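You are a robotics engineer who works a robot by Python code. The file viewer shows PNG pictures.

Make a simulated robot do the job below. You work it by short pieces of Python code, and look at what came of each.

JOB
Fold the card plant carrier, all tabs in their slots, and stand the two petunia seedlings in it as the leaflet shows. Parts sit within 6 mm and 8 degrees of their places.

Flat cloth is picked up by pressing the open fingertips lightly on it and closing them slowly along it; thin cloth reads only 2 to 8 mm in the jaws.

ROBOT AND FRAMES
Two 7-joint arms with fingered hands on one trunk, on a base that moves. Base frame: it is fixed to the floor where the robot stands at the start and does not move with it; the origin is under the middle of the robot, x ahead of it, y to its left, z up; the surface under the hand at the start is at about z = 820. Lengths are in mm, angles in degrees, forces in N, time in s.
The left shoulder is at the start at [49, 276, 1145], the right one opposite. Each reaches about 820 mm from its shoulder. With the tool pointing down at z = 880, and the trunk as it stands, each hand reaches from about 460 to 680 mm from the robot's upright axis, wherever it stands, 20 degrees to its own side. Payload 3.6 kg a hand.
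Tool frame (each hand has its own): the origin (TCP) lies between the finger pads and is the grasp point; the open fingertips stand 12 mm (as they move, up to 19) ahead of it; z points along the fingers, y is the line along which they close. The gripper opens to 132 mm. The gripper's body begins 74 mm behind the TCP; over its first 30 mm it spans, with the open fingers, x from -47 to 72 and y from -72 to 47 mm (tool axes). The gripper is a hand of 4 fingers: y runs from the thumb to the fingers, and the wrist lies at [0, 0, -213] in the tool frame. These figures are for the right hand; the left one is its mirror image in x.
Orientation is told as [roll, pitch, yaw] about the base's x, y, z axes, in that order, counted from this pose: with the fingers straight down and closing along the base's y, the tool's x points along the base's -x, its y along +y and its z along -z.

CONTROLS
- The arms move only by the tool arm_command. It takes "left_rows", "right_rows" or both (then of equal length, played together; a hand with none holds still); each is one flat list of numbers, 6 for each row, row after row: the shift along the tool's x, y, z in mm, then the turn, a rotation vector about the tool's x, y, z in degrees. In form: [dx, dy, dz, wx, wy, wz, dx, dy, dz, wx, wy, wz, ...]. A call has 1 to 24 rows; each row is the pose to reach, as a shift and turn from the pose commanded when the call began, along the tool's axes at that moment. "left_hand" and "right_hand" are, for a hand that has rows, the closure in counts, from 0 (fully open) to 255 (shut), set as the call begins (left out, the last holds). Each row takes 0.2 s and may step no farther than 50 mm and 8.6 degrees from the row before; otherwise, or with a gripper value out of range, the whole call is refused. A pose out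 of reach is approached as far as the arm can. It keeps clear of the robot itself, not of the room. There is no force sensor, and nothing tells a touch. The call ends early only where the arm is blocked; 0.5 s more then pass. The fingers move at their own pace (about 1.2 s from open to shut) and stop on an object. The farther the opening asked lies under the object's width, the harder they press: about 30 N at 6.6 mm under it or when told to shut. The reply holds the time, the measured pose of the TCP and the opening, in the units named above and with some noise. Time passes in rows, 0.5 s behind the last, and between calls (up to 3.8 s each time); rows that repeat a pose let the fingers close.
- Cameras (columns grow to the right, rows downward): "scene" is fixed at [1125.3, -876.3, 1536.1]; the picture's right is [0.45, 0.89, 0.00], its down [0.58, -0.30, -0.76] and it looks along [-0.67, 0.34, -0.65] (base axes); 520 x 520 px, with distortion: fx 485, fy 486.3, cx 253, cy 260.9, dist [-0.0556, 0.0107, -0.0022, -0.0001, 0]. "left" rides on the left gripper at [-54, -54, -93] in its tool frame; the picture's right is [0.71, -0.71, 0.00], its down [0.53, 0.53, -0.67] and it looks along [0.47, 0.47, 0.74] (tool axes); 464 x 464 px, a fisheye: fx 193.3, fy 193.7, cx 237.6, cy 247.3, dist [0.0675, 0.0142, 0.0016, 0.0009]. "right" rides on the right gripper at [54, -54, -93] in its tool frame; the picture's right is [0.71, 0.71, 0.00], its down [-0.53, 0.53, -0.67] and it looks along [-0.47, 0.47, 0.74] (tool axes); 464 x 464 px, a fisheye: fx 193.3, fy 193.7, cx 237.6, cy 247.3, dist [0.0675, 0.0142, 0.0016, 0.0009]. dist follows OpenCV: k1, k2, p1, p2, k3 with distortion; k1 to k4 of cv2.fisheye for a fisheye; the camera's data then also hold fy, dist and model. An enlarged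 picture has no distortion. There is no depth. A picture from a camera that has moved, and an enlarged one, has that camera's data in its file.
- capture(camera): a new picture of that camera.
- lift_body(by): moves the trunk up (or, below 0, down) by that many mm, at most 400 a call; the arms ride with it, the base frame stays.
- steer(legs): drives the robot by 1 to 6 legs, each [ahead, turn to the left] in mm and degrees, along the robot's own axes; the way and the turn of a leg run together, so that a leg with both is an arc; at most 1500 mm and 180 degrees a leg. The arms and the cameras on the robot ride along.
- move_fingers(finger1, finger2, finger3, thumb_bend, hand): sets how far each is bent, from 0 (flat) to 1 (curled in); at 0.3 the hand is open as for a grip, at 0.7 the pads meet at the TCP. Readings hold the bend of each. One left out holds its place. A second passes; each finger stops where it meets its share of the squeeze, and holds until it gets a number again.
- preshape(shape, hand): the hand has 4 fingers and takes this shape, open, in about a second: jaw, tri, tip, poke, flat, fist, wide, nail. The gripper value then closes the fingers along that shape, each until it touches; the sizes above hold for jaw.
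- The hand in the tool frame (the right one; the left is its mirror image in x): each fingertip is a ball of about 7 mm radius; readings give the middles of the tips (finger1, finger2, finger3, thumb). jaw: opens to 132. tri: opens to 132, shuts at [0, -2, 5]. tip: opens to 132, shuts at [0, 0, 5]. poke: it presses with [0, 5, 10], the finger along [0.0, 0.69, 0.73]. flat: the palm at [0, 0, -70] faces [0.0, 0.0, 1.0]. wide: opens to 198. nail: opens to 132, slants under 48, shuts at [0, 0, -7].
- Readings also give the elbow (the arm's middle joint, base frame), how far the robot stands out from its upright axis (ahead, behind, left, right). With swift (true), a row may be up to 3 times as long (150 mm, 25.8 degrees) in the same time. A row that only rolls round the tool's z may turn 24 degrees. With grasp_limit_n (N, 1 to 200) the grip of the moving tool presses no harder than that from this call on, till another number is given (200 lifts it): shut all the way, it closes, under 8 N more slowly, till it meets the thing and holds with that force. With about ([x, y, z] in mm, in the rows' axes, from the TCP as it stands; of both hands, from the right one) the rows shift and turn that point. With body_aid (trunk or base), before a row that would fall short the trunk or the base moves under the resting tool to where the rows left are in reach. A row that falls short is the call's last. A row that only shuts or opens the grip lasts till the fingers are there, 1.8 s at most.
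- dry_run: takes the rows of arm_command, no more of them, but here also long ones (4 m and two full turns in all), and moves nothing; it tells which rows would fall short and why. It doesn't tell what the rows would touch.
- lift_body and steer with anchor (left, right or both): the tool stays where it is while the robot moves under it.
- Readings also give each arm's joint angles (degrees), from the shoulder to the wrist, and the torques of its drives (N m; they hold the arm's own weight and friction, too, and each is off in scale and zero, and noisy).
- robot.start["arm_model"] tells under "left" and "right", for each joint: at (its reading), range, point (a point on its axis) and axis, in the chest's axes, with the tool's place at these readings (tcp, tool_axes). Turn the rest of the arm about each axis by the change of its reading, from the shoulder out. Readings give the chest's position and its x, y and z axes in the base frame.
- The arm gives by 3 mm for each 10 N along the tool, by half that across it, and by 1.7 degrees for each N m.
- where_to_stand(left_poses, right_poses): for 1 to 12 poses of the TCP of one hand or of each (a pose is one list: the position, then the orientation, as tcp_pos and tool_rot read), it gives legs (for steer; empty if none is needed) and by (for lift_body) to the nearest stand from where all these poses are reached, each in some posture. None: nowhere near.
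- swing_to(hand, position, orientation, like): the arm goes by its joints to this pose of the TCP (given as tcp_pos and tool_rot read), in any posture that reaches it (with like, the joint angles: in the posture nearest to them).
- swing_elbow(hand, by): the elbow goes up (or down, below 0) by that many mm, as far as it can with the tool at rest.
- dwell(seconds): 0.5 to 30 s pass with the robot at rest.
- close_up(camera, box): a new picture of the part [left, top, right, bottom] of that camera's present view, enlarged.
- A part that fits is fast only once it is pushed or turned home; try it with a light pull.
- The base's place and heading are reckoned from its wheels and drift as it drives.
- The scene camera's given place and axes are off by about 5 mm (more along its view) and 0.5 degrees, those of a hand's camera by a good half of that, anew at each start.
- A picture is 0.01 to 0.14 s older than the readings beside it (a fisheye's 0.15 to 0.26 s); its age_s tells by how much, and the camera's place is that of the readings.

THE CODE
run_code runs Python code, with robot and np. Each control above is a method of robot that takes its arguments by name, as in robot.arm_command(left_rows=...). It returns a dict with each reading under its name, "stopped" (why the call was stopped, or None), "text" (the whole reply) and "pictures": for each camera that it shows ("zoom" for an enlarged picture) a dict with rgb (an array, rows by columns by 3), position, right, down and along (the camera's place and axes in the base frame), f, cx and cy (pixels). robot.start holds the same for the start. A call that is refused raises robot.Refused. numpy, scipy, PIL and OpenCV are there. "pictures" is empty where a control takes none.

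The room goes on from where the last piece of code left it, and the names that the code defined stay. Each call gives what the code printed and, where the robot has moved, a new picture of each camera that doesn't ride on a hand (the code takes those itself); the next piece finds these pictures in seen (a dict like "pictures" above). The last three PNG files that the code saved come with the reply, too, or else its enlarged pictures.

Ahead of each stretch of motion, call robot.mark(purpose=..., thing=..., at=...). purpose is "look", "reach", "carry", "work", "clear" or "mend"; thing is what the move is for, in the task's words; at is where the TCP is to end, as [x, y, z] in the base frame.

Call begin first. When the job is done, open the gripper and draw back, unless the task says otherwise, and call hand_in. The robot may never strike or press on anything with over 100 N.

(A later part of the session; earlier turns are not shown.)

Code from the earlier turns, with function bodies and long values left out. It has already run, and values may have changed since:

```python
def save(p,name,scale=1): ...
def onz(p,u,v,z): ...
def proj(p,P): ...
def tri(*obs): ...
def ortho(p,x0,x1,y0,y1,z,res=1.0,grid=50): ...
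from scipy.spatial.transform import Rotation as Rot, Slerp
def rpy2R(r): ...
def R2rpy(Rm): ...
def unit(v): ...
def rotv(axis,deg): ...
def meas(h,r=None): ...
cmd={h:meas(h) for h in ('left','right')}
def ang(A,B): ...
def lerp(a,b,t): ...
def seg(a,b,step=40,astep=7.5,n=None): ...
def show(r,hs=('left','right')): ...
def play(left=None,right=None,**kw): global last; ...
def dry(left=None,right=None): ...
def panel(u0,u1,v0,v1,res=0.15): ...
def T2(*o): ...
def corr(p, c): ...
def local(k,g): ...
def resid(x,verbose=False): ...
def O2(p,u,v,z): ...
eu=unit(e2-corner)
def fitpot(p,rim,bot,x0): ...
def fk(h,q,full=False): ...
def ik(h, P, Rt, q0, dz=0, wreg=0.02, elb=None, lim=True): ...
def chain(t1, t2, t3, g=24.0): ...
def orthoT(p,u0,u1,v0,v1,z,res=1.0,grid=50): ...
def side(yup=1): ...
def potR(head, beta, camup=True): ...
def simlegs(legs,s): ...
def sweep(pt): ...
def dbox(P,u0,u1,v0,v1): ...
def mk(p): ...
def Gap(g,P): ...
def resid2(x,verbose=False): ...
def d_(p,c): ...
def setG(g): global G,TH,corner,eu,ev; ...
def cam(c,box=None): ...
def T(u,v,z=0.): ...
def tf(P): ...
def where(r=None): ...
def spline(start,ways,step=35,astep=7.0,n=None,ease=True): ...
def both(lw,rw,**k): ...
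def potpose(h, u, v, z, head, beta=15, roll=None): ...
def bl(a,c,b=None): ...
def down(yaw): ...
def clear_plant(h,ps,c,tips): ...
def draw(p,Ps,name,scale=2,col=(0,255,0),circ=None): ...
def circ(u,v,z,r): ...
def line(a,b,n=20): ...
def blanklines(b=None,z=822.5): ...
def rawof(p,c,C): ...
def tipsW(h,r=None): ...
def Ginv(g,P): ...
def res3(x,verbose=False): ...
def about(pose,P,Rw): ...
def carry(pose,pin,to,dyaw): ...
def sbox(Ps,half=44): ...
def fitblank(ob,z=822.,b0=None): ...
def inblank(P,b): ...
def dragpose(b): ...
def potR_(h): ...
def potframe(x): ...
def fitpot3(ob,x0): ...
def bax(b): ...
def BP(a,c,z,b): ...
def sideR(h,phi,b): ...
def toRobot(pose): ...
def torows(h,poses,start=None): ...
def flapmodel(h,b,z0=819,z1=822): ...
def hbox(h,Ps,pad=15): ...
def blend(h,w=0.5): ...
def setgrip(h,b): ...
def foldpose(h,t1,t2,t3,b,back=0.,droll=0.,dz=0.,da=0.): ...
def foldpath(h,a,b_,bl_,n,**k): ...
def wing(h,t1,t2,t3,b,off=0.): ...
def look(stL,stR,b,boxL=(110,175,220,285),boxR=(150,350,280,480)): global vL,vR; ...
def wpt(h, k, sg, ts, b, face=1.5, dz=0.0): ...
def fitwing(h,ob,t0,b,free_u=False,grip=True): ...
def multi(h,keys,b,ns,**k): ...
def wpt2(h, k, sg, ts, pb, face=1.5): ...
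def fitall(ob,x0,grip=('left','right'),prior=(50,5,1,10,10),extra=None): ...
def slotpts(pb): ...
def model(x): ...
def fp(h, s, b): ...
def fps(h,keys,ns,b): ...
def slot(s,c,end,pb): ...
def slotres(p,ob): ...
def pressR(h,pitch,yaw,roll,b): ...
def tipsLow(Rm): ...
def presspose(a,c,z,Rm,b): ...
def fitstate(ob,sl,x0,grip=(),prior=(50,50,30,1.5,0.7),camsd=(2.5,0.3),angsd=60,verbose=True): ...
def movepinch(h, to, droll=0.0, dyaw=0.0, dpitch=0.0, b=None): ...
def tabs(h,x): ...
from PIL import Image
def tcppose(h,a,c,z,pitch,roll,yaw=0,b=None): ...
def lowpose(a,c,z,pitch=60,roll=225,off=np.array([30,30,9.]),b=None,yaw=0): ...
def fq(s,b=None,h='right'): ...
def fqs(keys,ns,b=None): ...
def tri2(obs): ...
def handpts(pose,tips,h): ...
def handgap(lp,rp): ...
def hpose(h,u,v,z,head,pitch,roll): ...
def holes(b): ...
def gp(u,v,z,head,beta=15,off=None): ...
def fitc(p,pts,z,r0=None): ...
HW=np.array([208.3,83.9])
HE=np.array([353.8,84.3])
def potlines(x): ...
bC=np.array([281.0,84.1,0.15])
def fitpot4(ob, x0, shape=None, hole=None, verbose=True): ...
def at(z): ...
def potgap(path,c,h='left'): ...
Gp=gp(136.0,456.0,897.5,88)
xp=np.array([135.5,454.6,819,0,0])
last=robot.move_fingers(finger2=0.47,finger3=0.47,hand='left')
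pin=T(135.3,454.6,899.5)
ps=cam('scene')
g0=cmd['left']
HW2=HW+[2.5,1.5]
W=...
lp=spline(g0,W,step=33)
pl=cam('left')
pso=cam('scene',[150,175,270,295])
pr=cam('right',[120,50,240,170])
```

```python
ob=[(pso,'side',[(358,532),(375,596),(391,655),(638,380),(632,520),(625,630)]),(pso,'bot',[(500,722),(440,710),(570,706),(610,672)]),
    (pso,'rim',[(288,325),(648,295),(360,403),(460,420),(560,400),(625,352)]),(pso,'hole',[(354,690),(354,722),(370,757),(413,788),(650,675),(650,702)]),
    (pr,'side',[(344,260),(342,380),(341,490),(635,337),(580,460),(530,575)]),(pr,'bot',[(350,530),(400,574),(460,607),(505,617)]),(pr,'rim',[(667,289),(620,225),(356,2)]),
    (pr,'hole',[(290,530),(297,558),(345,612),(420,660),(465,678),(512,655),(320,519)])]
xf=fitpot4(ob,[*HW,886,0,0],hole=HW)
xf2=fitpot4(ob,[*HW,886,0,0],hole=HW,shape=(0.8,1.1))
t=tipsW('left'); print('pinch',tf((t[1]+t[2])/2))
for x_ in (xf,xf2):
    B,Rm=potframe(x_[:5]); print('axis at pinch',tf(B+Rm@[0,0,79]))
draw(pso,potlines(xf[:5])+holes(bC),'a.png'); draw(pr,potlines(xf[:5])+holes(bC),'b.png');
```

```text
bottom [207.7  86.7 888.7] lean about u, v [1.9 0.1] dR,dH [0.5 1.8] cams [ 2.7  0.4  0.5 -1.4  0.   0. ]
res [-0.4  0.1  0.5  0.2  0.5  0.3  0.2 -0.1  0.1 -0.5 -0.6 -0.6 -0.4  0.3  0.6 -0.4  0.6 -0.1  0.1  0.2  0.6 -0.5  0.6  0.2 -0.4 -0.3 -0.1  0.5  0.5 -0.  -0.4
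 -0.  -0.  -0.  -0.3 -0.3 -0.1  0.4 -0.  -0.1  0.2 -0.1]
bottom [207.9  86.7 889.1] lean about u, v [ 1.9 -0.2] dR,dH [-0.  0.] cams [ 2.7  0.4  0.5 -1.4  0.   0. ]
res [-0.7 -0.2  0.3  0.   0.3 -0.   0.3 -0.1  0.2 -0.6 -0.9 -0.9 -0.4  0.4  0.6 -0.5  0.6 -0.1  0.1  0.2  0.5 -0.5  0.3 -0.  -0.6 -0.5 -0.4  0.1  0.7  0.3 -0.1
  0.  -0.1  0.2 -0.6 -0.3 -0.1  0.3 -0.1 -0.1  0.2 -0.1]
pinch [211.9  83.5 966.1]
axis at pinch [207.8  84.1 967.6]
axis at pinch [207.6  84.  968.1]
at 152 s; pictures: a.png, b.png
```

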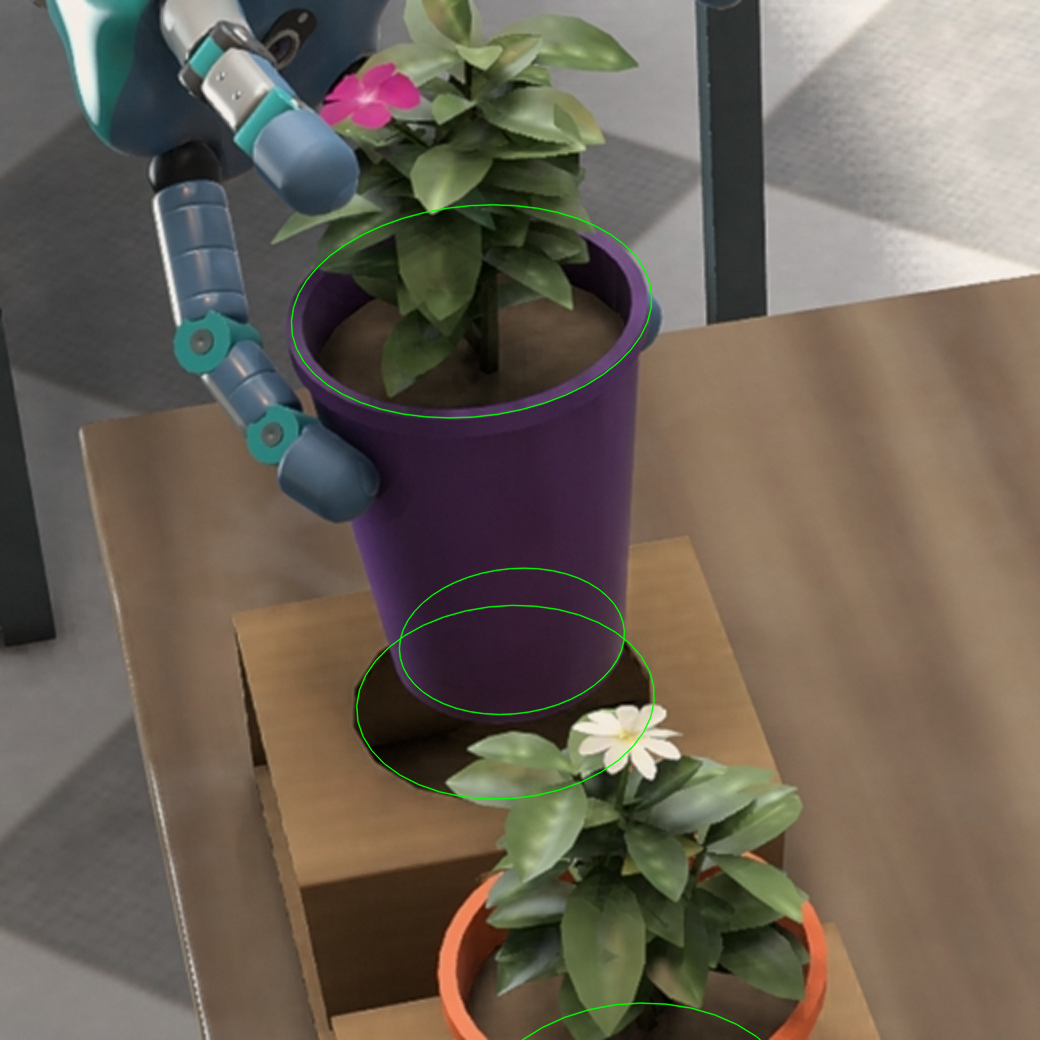

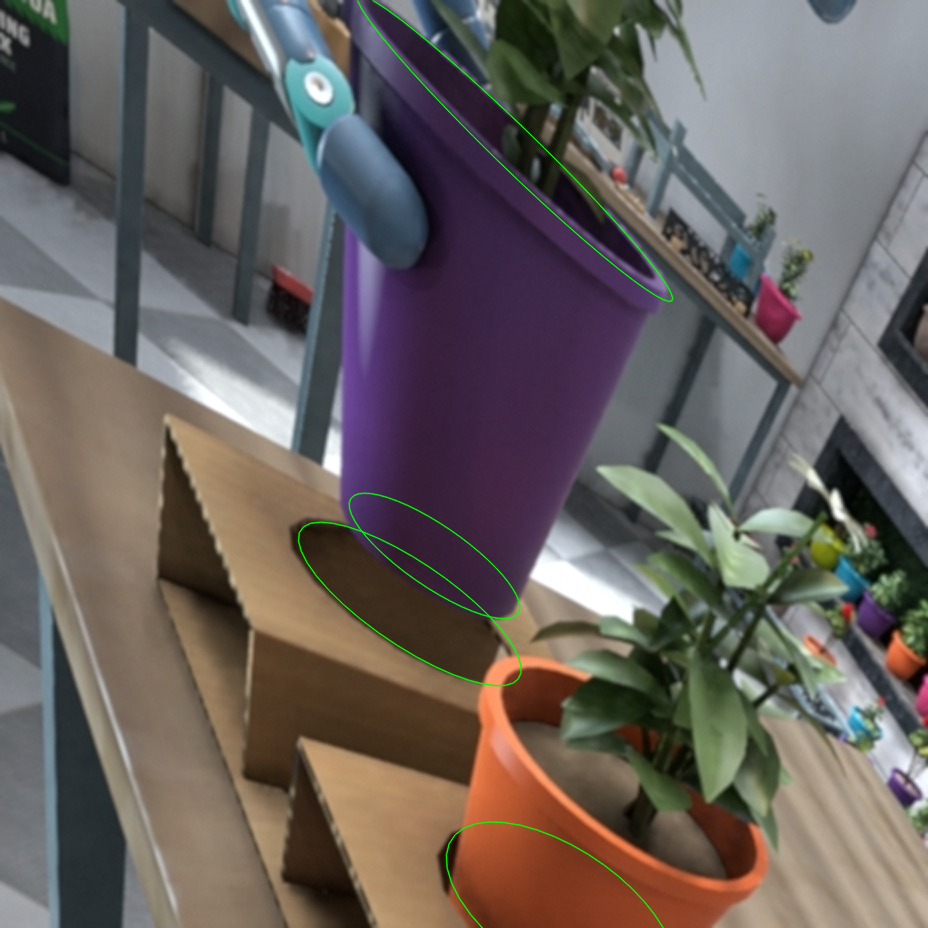

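```python
Bt=T(207.8,86.7,887.0); off_=np.array([2.5,1.5,0])
B=T(207.8+2.5,86.7+0.5,887.0); lev=about(cmd['left'],B,Rot.from_rotvec(np.radians(-1.9)*eu).as_matrix())
def at(z): return lev[0]+T(*HW,z)-Bt,lev[1]
lp=[lerp(cmd['left'],at(878),0.5),at(875),at(859),at(844),at(832),at(825),at(821.3),at(821.3)]
r=play(left=lp)
print(last['left_fingertips'],last['left_bend']); t=tipsW('left'); print('pinch',tf((t[1]+t[2])/2))
pl=cam('left'); pso=cam('scene',[150,190,270,310]); pr=cam('right',[100,60,220,180])
draw(pl,potlines([*HW2,822,0,0]),'a.png'); save(pr,'b.png',2); draw(pso,potlines([*HW,822,0,0])+holes(bC),'c.png');
```

```text
t 153.8 stopped None
left [ 406.3 -601.9  939.3] [-68.6 -41.3  92.4] err [ 0.  -1.6 -1.2] 0.4 gap 95.0 q [  49.1   73.5  -68.2  122.6  -13.6   -1.5 -138.2]
[[-77.6, -1.0, 1.6], [0.0, 55.7, 8.3], [59.1, -0.7, 6.9], [-0.3, -77.3, 2.3]] [0.25, 0.41, 0.38, 0.31]
pinch [215.2  84.7 898.5]
at 154 s; pictures: scene, a.png, b.png, c.png
```

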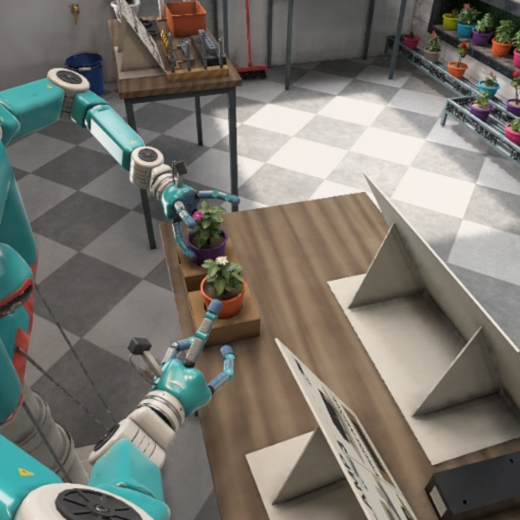

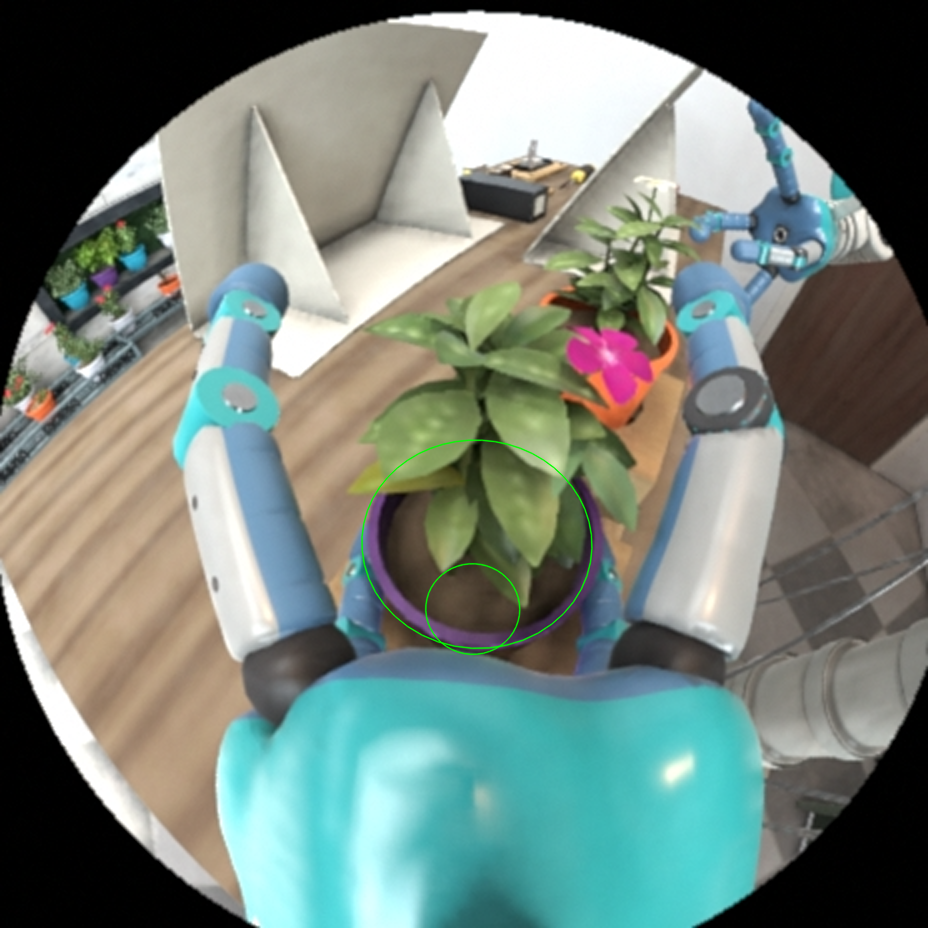

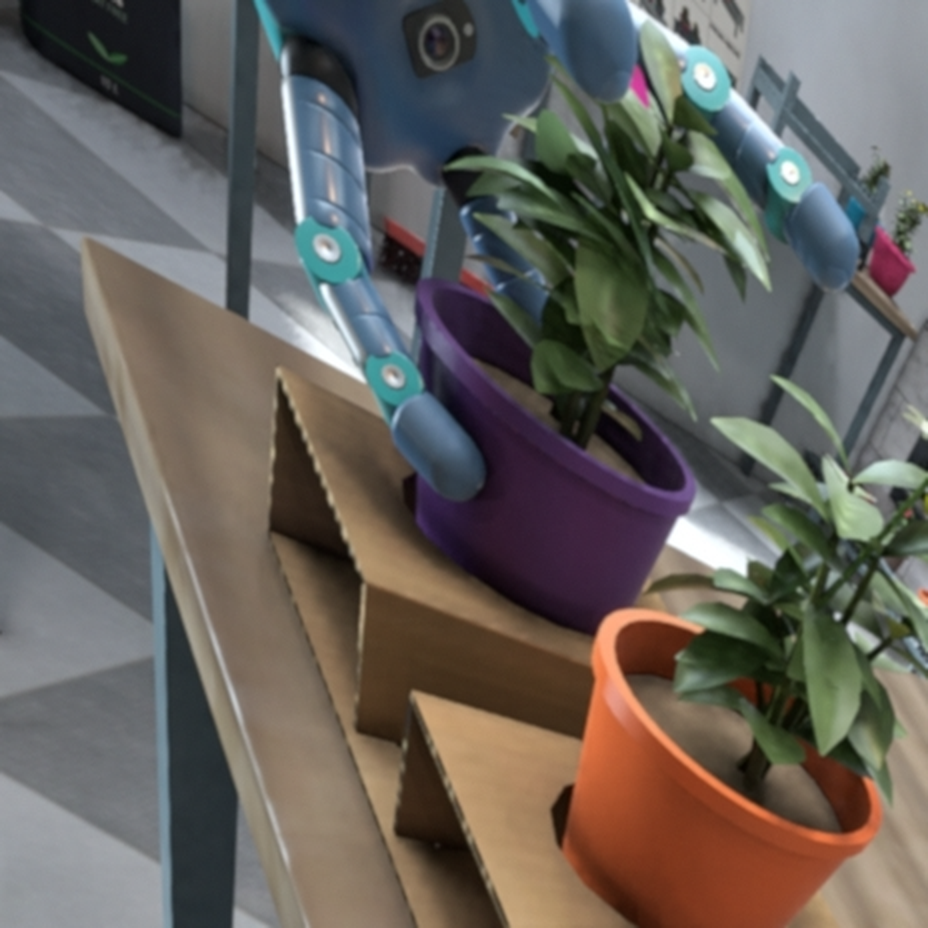

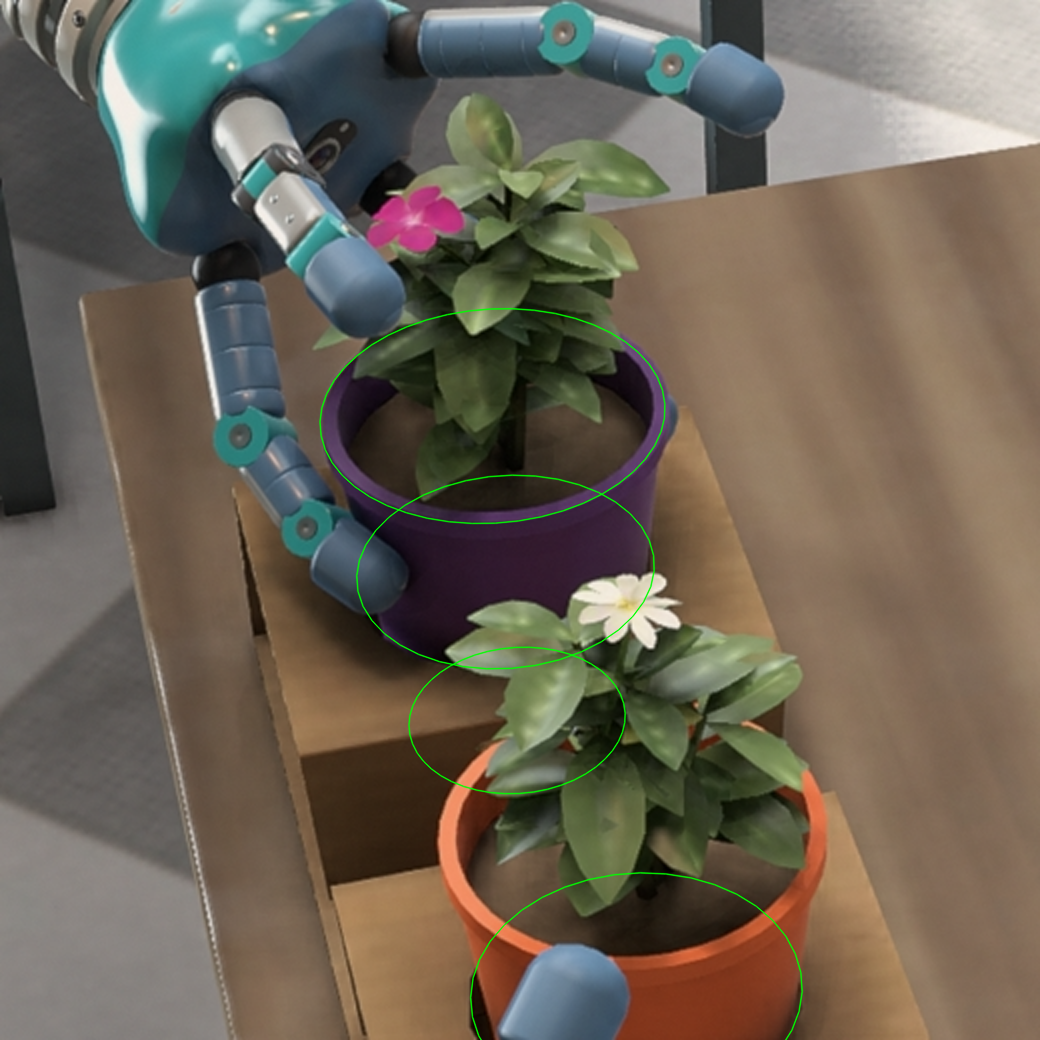

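```python
robot.mark(purpose='clear',thing='petunia seedling in the purple pot',at=[float(x) for x in gp(90,12,960,30,17)[0]])
last=robot.move_fingers(finger2=0.27,finger3=0.27,hand='left'); show(last,['left'])
print(last['left_fingertips'],last['left_bend']); print([tf(t).round(1) for t in tipsW('left')])
pl=cam('left'); pso=cam('scene',[150,190,270,310]); pr=cam('right',[100,60,220,180])
draw(pl,potlines([*HW2,822,0,0]),'a.png'); save(pr,'b.png',2); draw(pso,potlines([*HW,822,0,0])+holes(bC),'c.png')
Pl,Rl=cmd['left']; hd=unit(np.r_[Rl[:2,2],0])
W=[(Pl-40*hd+[0,0,7],Rl),(Pl-85*hd+[0,0,20],Rl),(Pl-140*hd+[0,0,65],Rl)]
lp=spline(cmd['left'],W); print(potgap([cmd['left']]+lp,HW+[4,1]))
Pr,Rr=cmd['right']; print(potgap([cmd['right']],HE,'right'))
r=dry(left=lp)
```

```text
t 155.2 stopped None
left [ 405.4 -602.   941.6] [-68.5 -41.2  92.3] err [-0.9 -1.7  1.1] 0.4 gap 95.1 q [  49.2   73.6  -68.3  122.6  -13.6   -1.5 -138.2]
[[-77.6, -1.0, 1.6], [0.0, 71.9, 5.7], [73.3, -0.2, 5.0], [-0.3, -77.3, 2.3]] [0.25, 0.3, 0.29, 0.31]
[array([203.5, 145.3, 993. ]), array([184.6, 127.2, 889.7]), array([234.5,  37.4, 892.1]), array([257.6,  51.1, 995.3])]
[-6, -6, 0, 18, 42, 66, 87]
[96]
every row is in reach
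left fingertips at the last pose, as now bent (base frame): [[270.0, -583.0, 1056.0], [248.0, -597.0, 953.0], [278.0, -696.0, 955.0], [303.0, -688.0, 1059.0]]
at 155 s; pictures: scene, a.png, b.png, c.png
```

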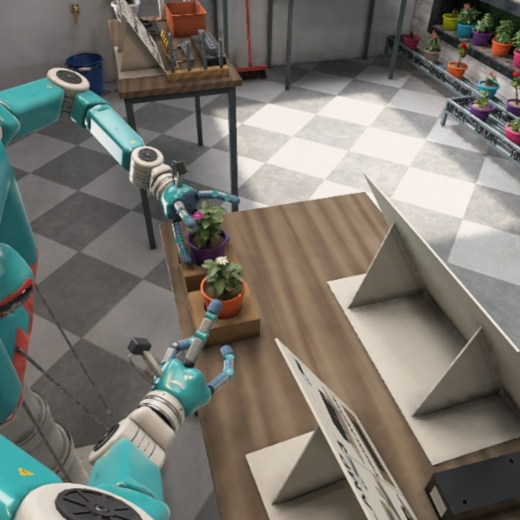

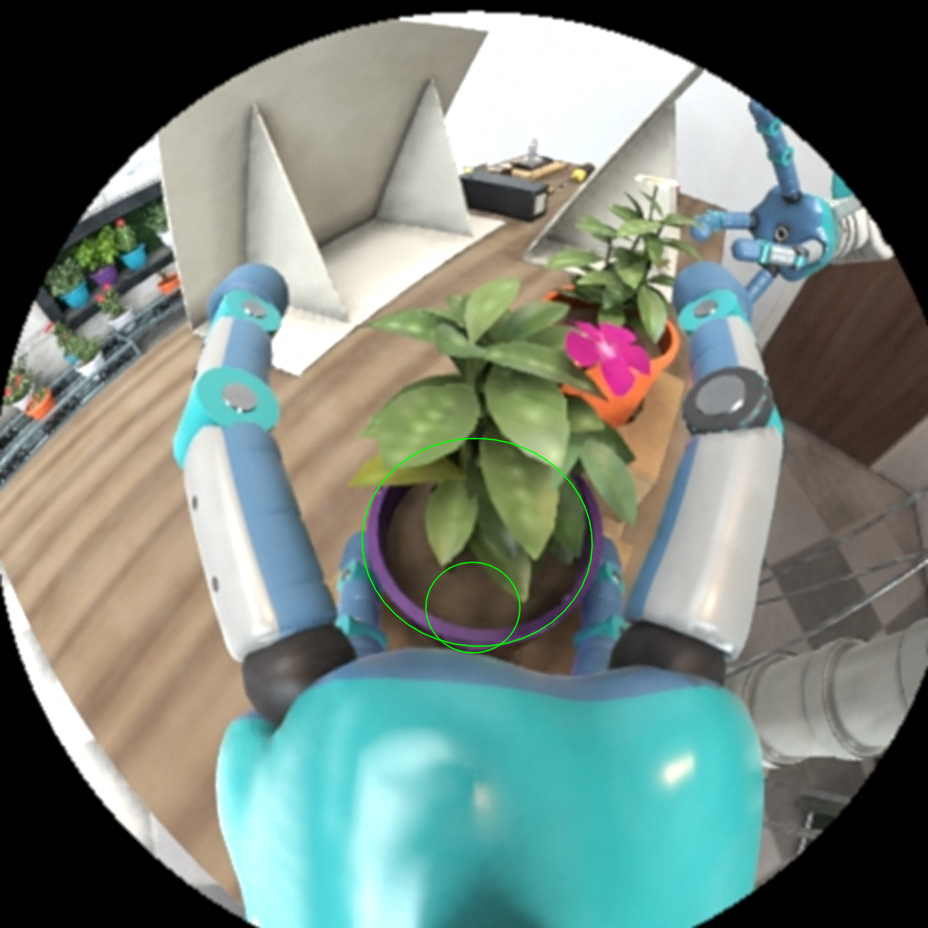

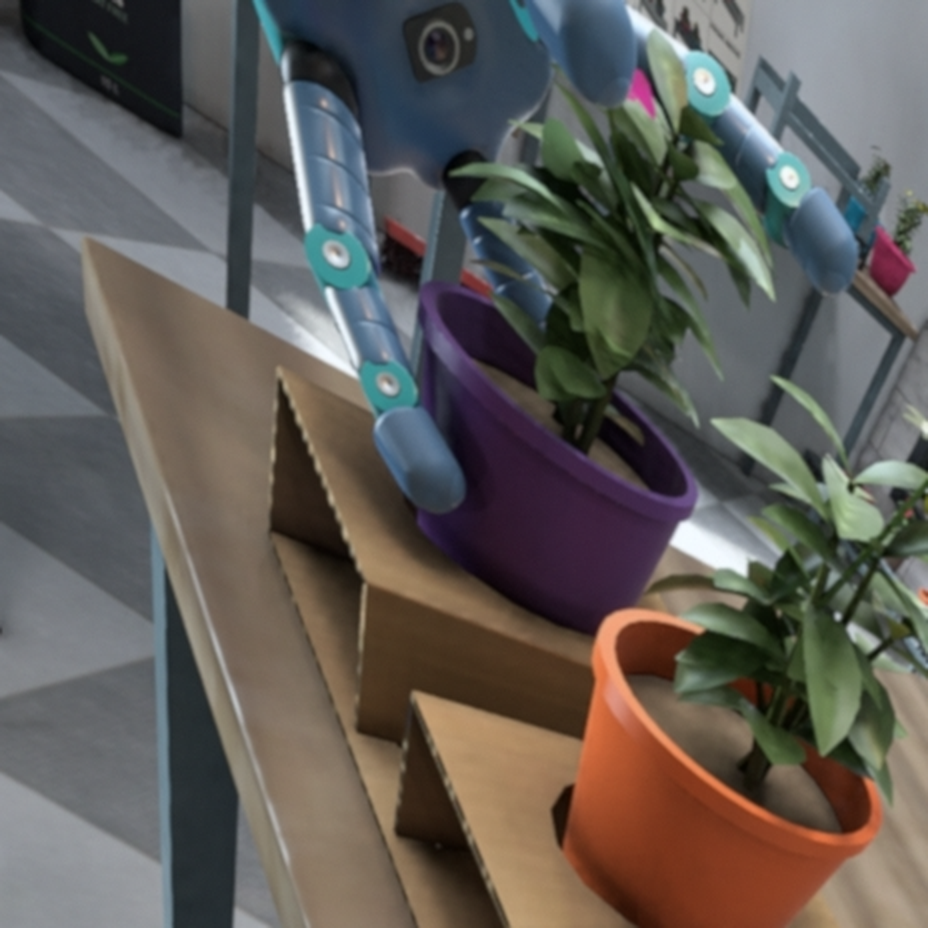

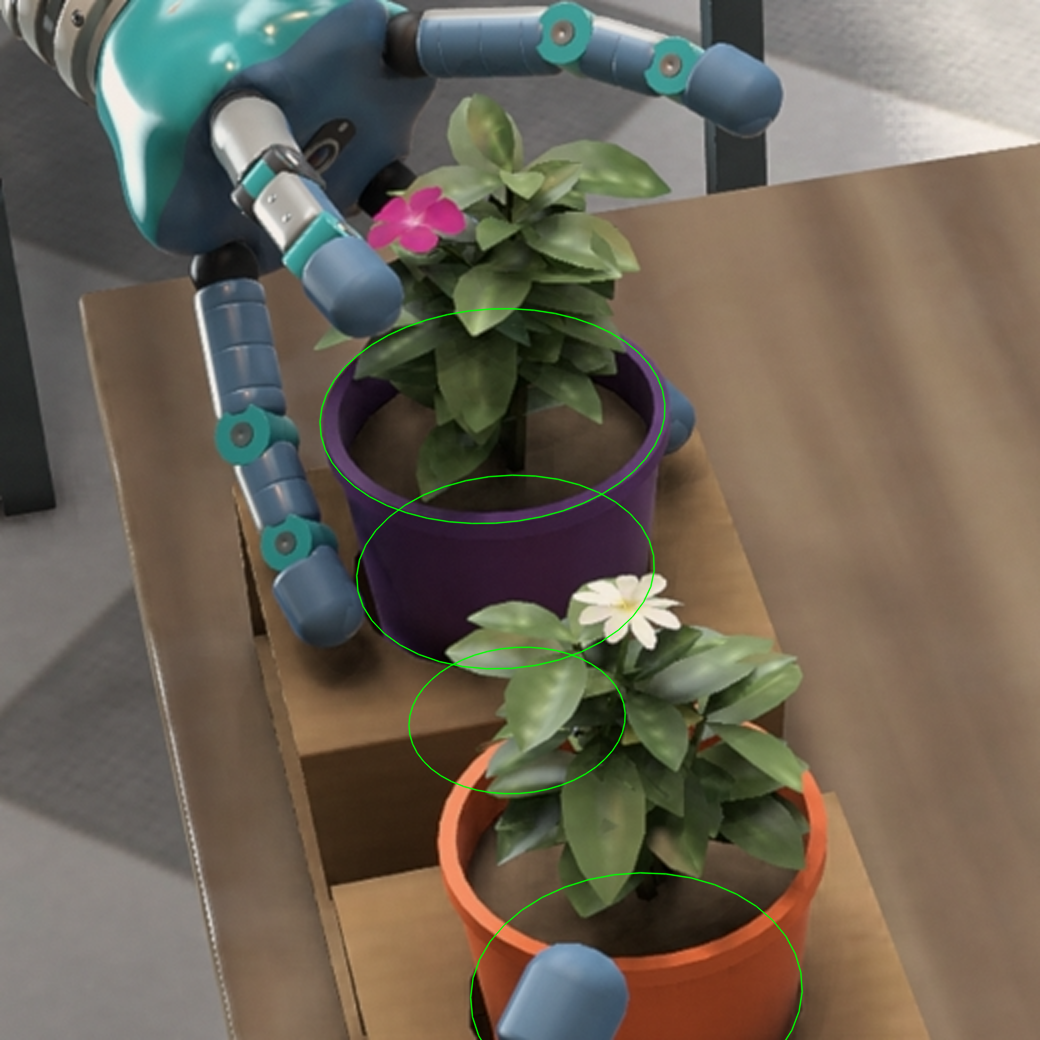

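```python
W=[(Pl-40*hd+[0,0,6],Rl),(Pl-90*hd+[0,0,20],Rl),(Pl-165*hd+[0,0,70],Rl)]
lp=spline(cmd['left'],W)
print(tf(Pr))
Rend=hpose('right',560,-35,950,160,6,262)
rp=spline(cmd['right'],[Rend],n=len(lp))
for w in rp[::2]+[rp[-1]]:
    A,ra=handpts(w,last['right_fingertips'],'right'); Q=np.array([tf(a) for a in A]); m=Q[:,0]+ra>605
    print('northmost by the lamp leaflet',(Q[m,1]+ra[m]).max().round(0),'lowest',(Q[:,2]-ra).min().round(0))
r=dry(left=lp,right=rp)
```

```text
[509.6  33.8 948. ]
northmost by the lamp leaflet 24.0 lowest 841.0
northmost by the lamp leaflet 23.0 lowest 841.0
northmost by the lamp leaflet 19.0 lowest 842.0
northmost by the lamp leaflet 6.0 lowest 842.0
northmost by the lamp leaflet 6.0 lowest 842.0
every row is in reach
left fingertips at the last pose, as now bent (base frame): [[246.0, -590.0, 1061.0], [224.0, -605.0, 958.0], [254.0, -703.0, 960.0], [280.0, -695.0, 1064.0]]
right fingertips at the last pose, as now bent (base frame): [[721.0, -786.0, 1047.0], [719.0, -777.0, 946.0], [724.0, -819.0, 853.0], [697.0, -810.0, 952.0]]
at 155 s; pictures: scene
```

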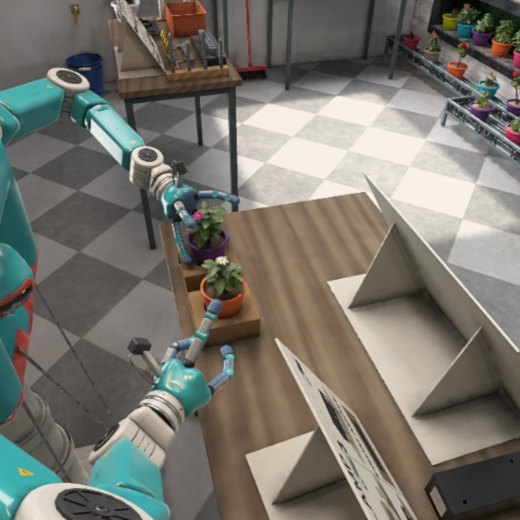

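```python
robot.mark(purpose='clear',thing='card plant carrier with both petunia seedlings',at=[float(x) for x in lp[-1][0]])
r=play(left=lp+[lp[-1]],right=rp+[rp[-1]],right_hand=40)
print(last['left_fingertips'],last['right_fingertips'])
pl=cam('left',[150,150,350,350]); pso=cam('scene',[145,195,305,355]); pr=cam('right')
save(pl,'a.png',2); save(pr,'b.png',2); save(pso,'c.png',2)
```

```text
t 158.1 stopped None
left [ 249.7 -649.2 1008.9] [-68.5 -41.2  92.3] err [ 1.1 -0.2 -1.6] 0.4 gap 95.2 q [ -23.8  100.9    5.7  128.4    8.    24.4 -152.6]
right [ 711.2 -795.1  950. ] [-52.   80.3 -85.1] err [-3.7  0.7  0. ] 0.5 gap 167.8 q [  81.6   88.5 -125.7  131.5 -124.1  -40.1  -78.7]
[[-77.6, -1.0, 1.6], [-0.5, 75.4, 4.2], [75.6, 0.0, 4.2], [-0.3, -77.3, 2.3]] [[90.1, -0.1, -6.3], [0.1, 89.1, -5.7], [-89.8, 0.0, -6.0], [-0.1, -90.5, -7.6]]
at 158 s; pictures: scene, a.png, b.png, c.png
```

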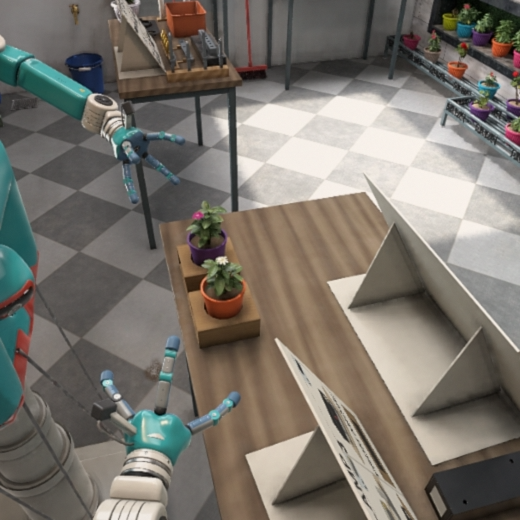

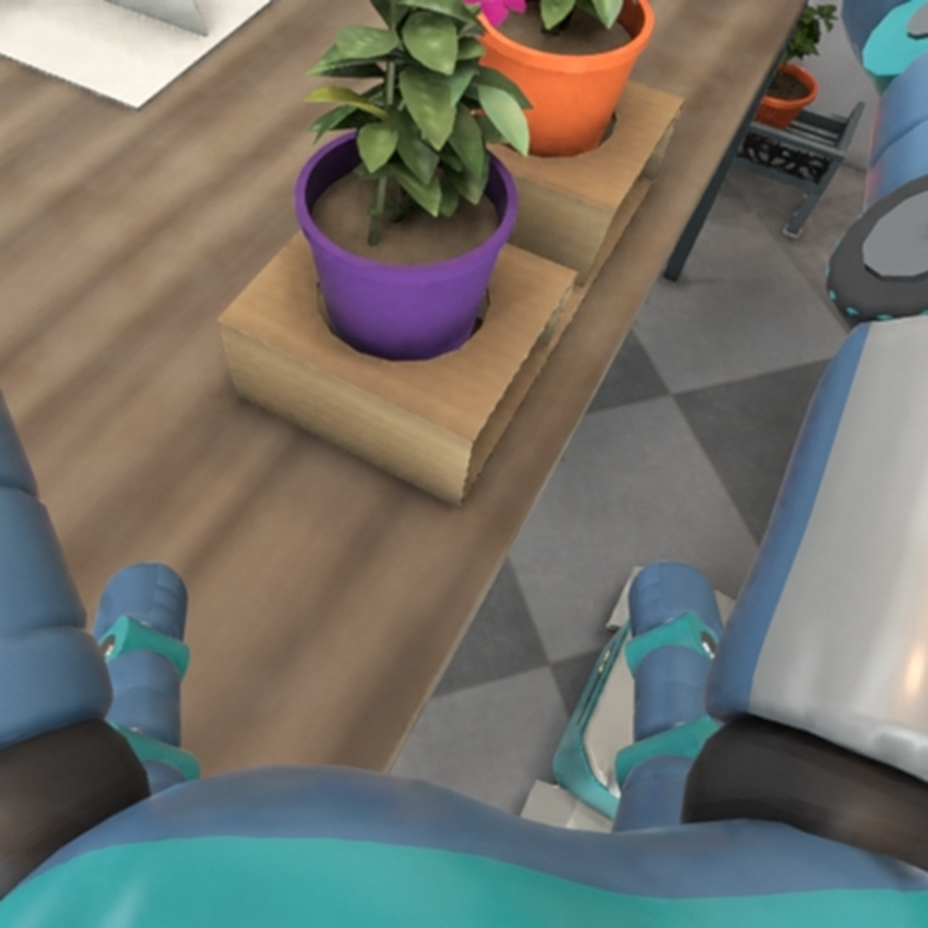

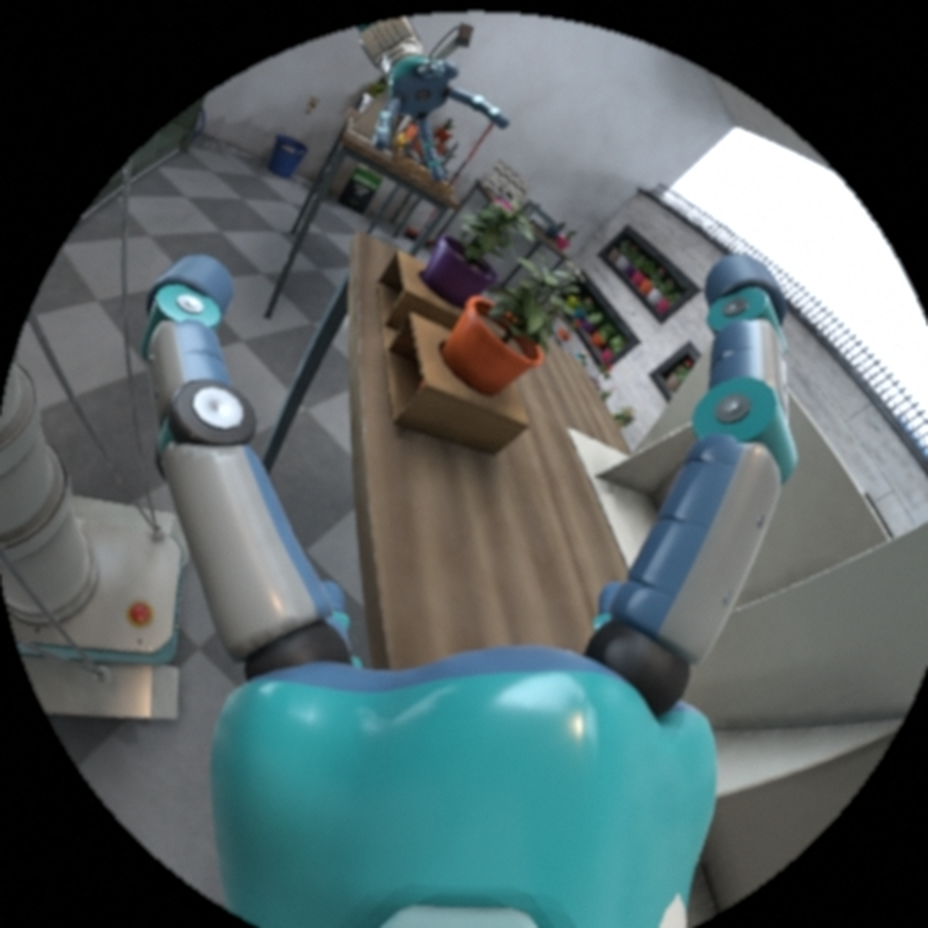

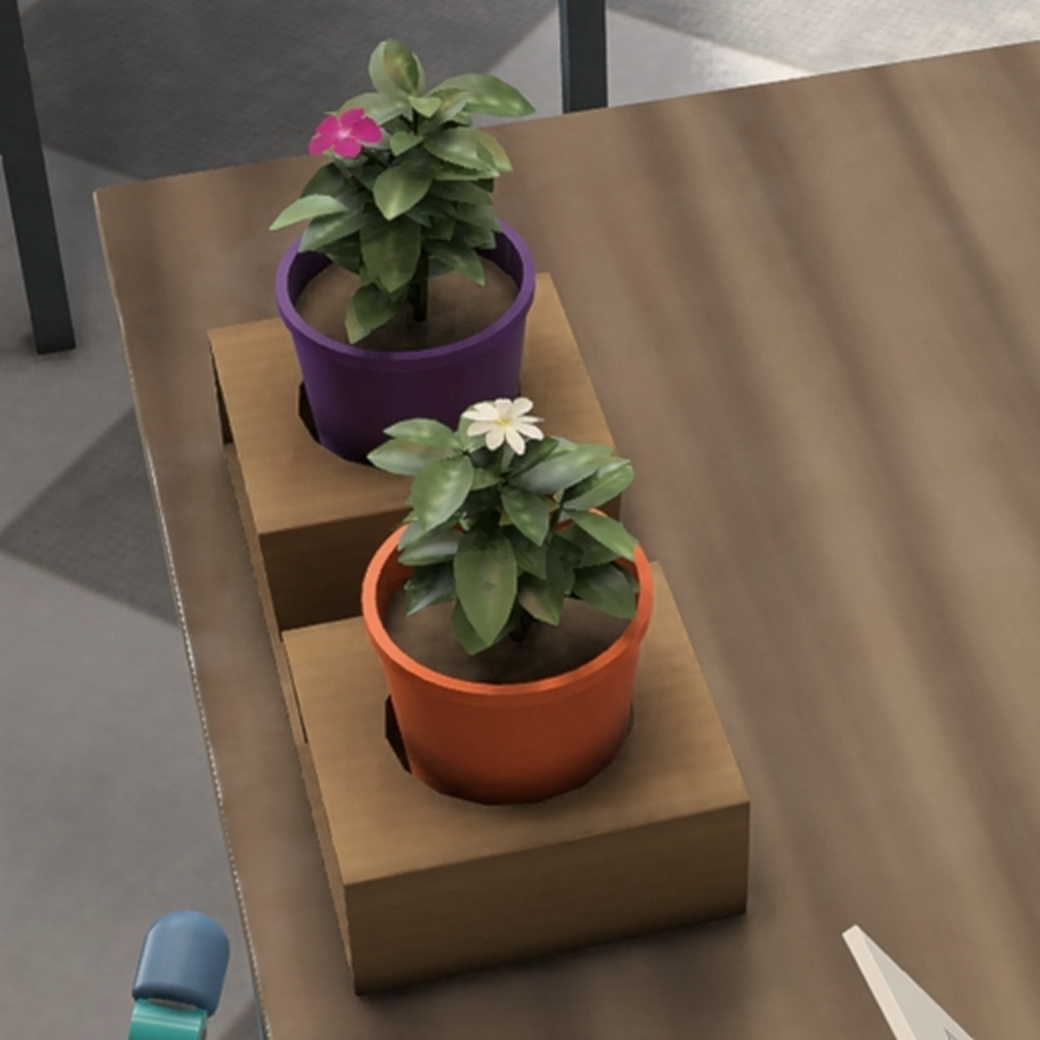

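```python
print('purple'); 
xp_=fitpot4([(pso,'side',[(295,345),(315,425),(528,325),(521,390)]),(pso,'rim',[(276,288),(536,275),(330,343),(405,360),(480,344)]),(pso,'hole',[(299,410),(302,385),(312,437),(343,458)]),
 (pl,'side',[(313,255),(328,320),(499,255),(475,325)]),(pl,'rim',[(295,195),(517,200),(350,257),(410,271),(470,255)]),(pl,'hole',[(321,313),(335,338),(363,355),(397,361),(432,359),(462,346),(482,325),(488,298)])],[*HW,822,0,0],hole=HW,verbose=False)
print('off hole',xp_[:2]-HW)
print('orange')
xo_=fitpot4([(pso,'side',[(387,680),(408,760),(641,660),(634,715)]),(pso,'rim',[(363,600),(653,590),(420,676),(510,695),(600,668)]),(pso,'hole',[(386,700),(386,737),(405,770),(443,793),(493,804),(545,801),(590,782),(632,725)]),
 (pl,'side',[(637,55),(606,135)]),(pl,'rim',[(654,15),(575,62),(520,48),(630,46)]),(pl,'hole',[(535,155),(570,156),(598,147),(614,128)])],[*HE,822,0,0],hole=HE,verbose=False)
print('off hole',xo_[:2]-HE)
x=np.r_[90,90,90,90,90,90,bC,0,0]
draw(pso,model(x)+holes(bC),'a.png')
pr=cam('right',[180,115,280,235]); save(pr,'b.png',2)
a=robot.start['pictures']['scene']['rgb']; c=cam('scene')['rgb']
Image.fromarray(np.hstack([a,c]).astype(np.uint8)).resize((1820,910),Image.LANCZOS).save('c.png')
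```

```text
purple
bottom [209.7  84.3 813.9] lean about u, v [-0.7  0.5] dR,dH [ 0.1 11.5] cams [-0.   0.   0.3 -0.9 -2.5  1.6]
off hole [1.4 0.4]
orange
bottom [363.5  84.7 814.5] lean about u, v [-0.5 -3.2] dR,dH [-0.3 10.5] cams [-0.   0.   0.6 -0.5 -3.   2.2]
off hole [9.7 0.4]
at 158 s; pictures: a.png, b.png, c.png
```

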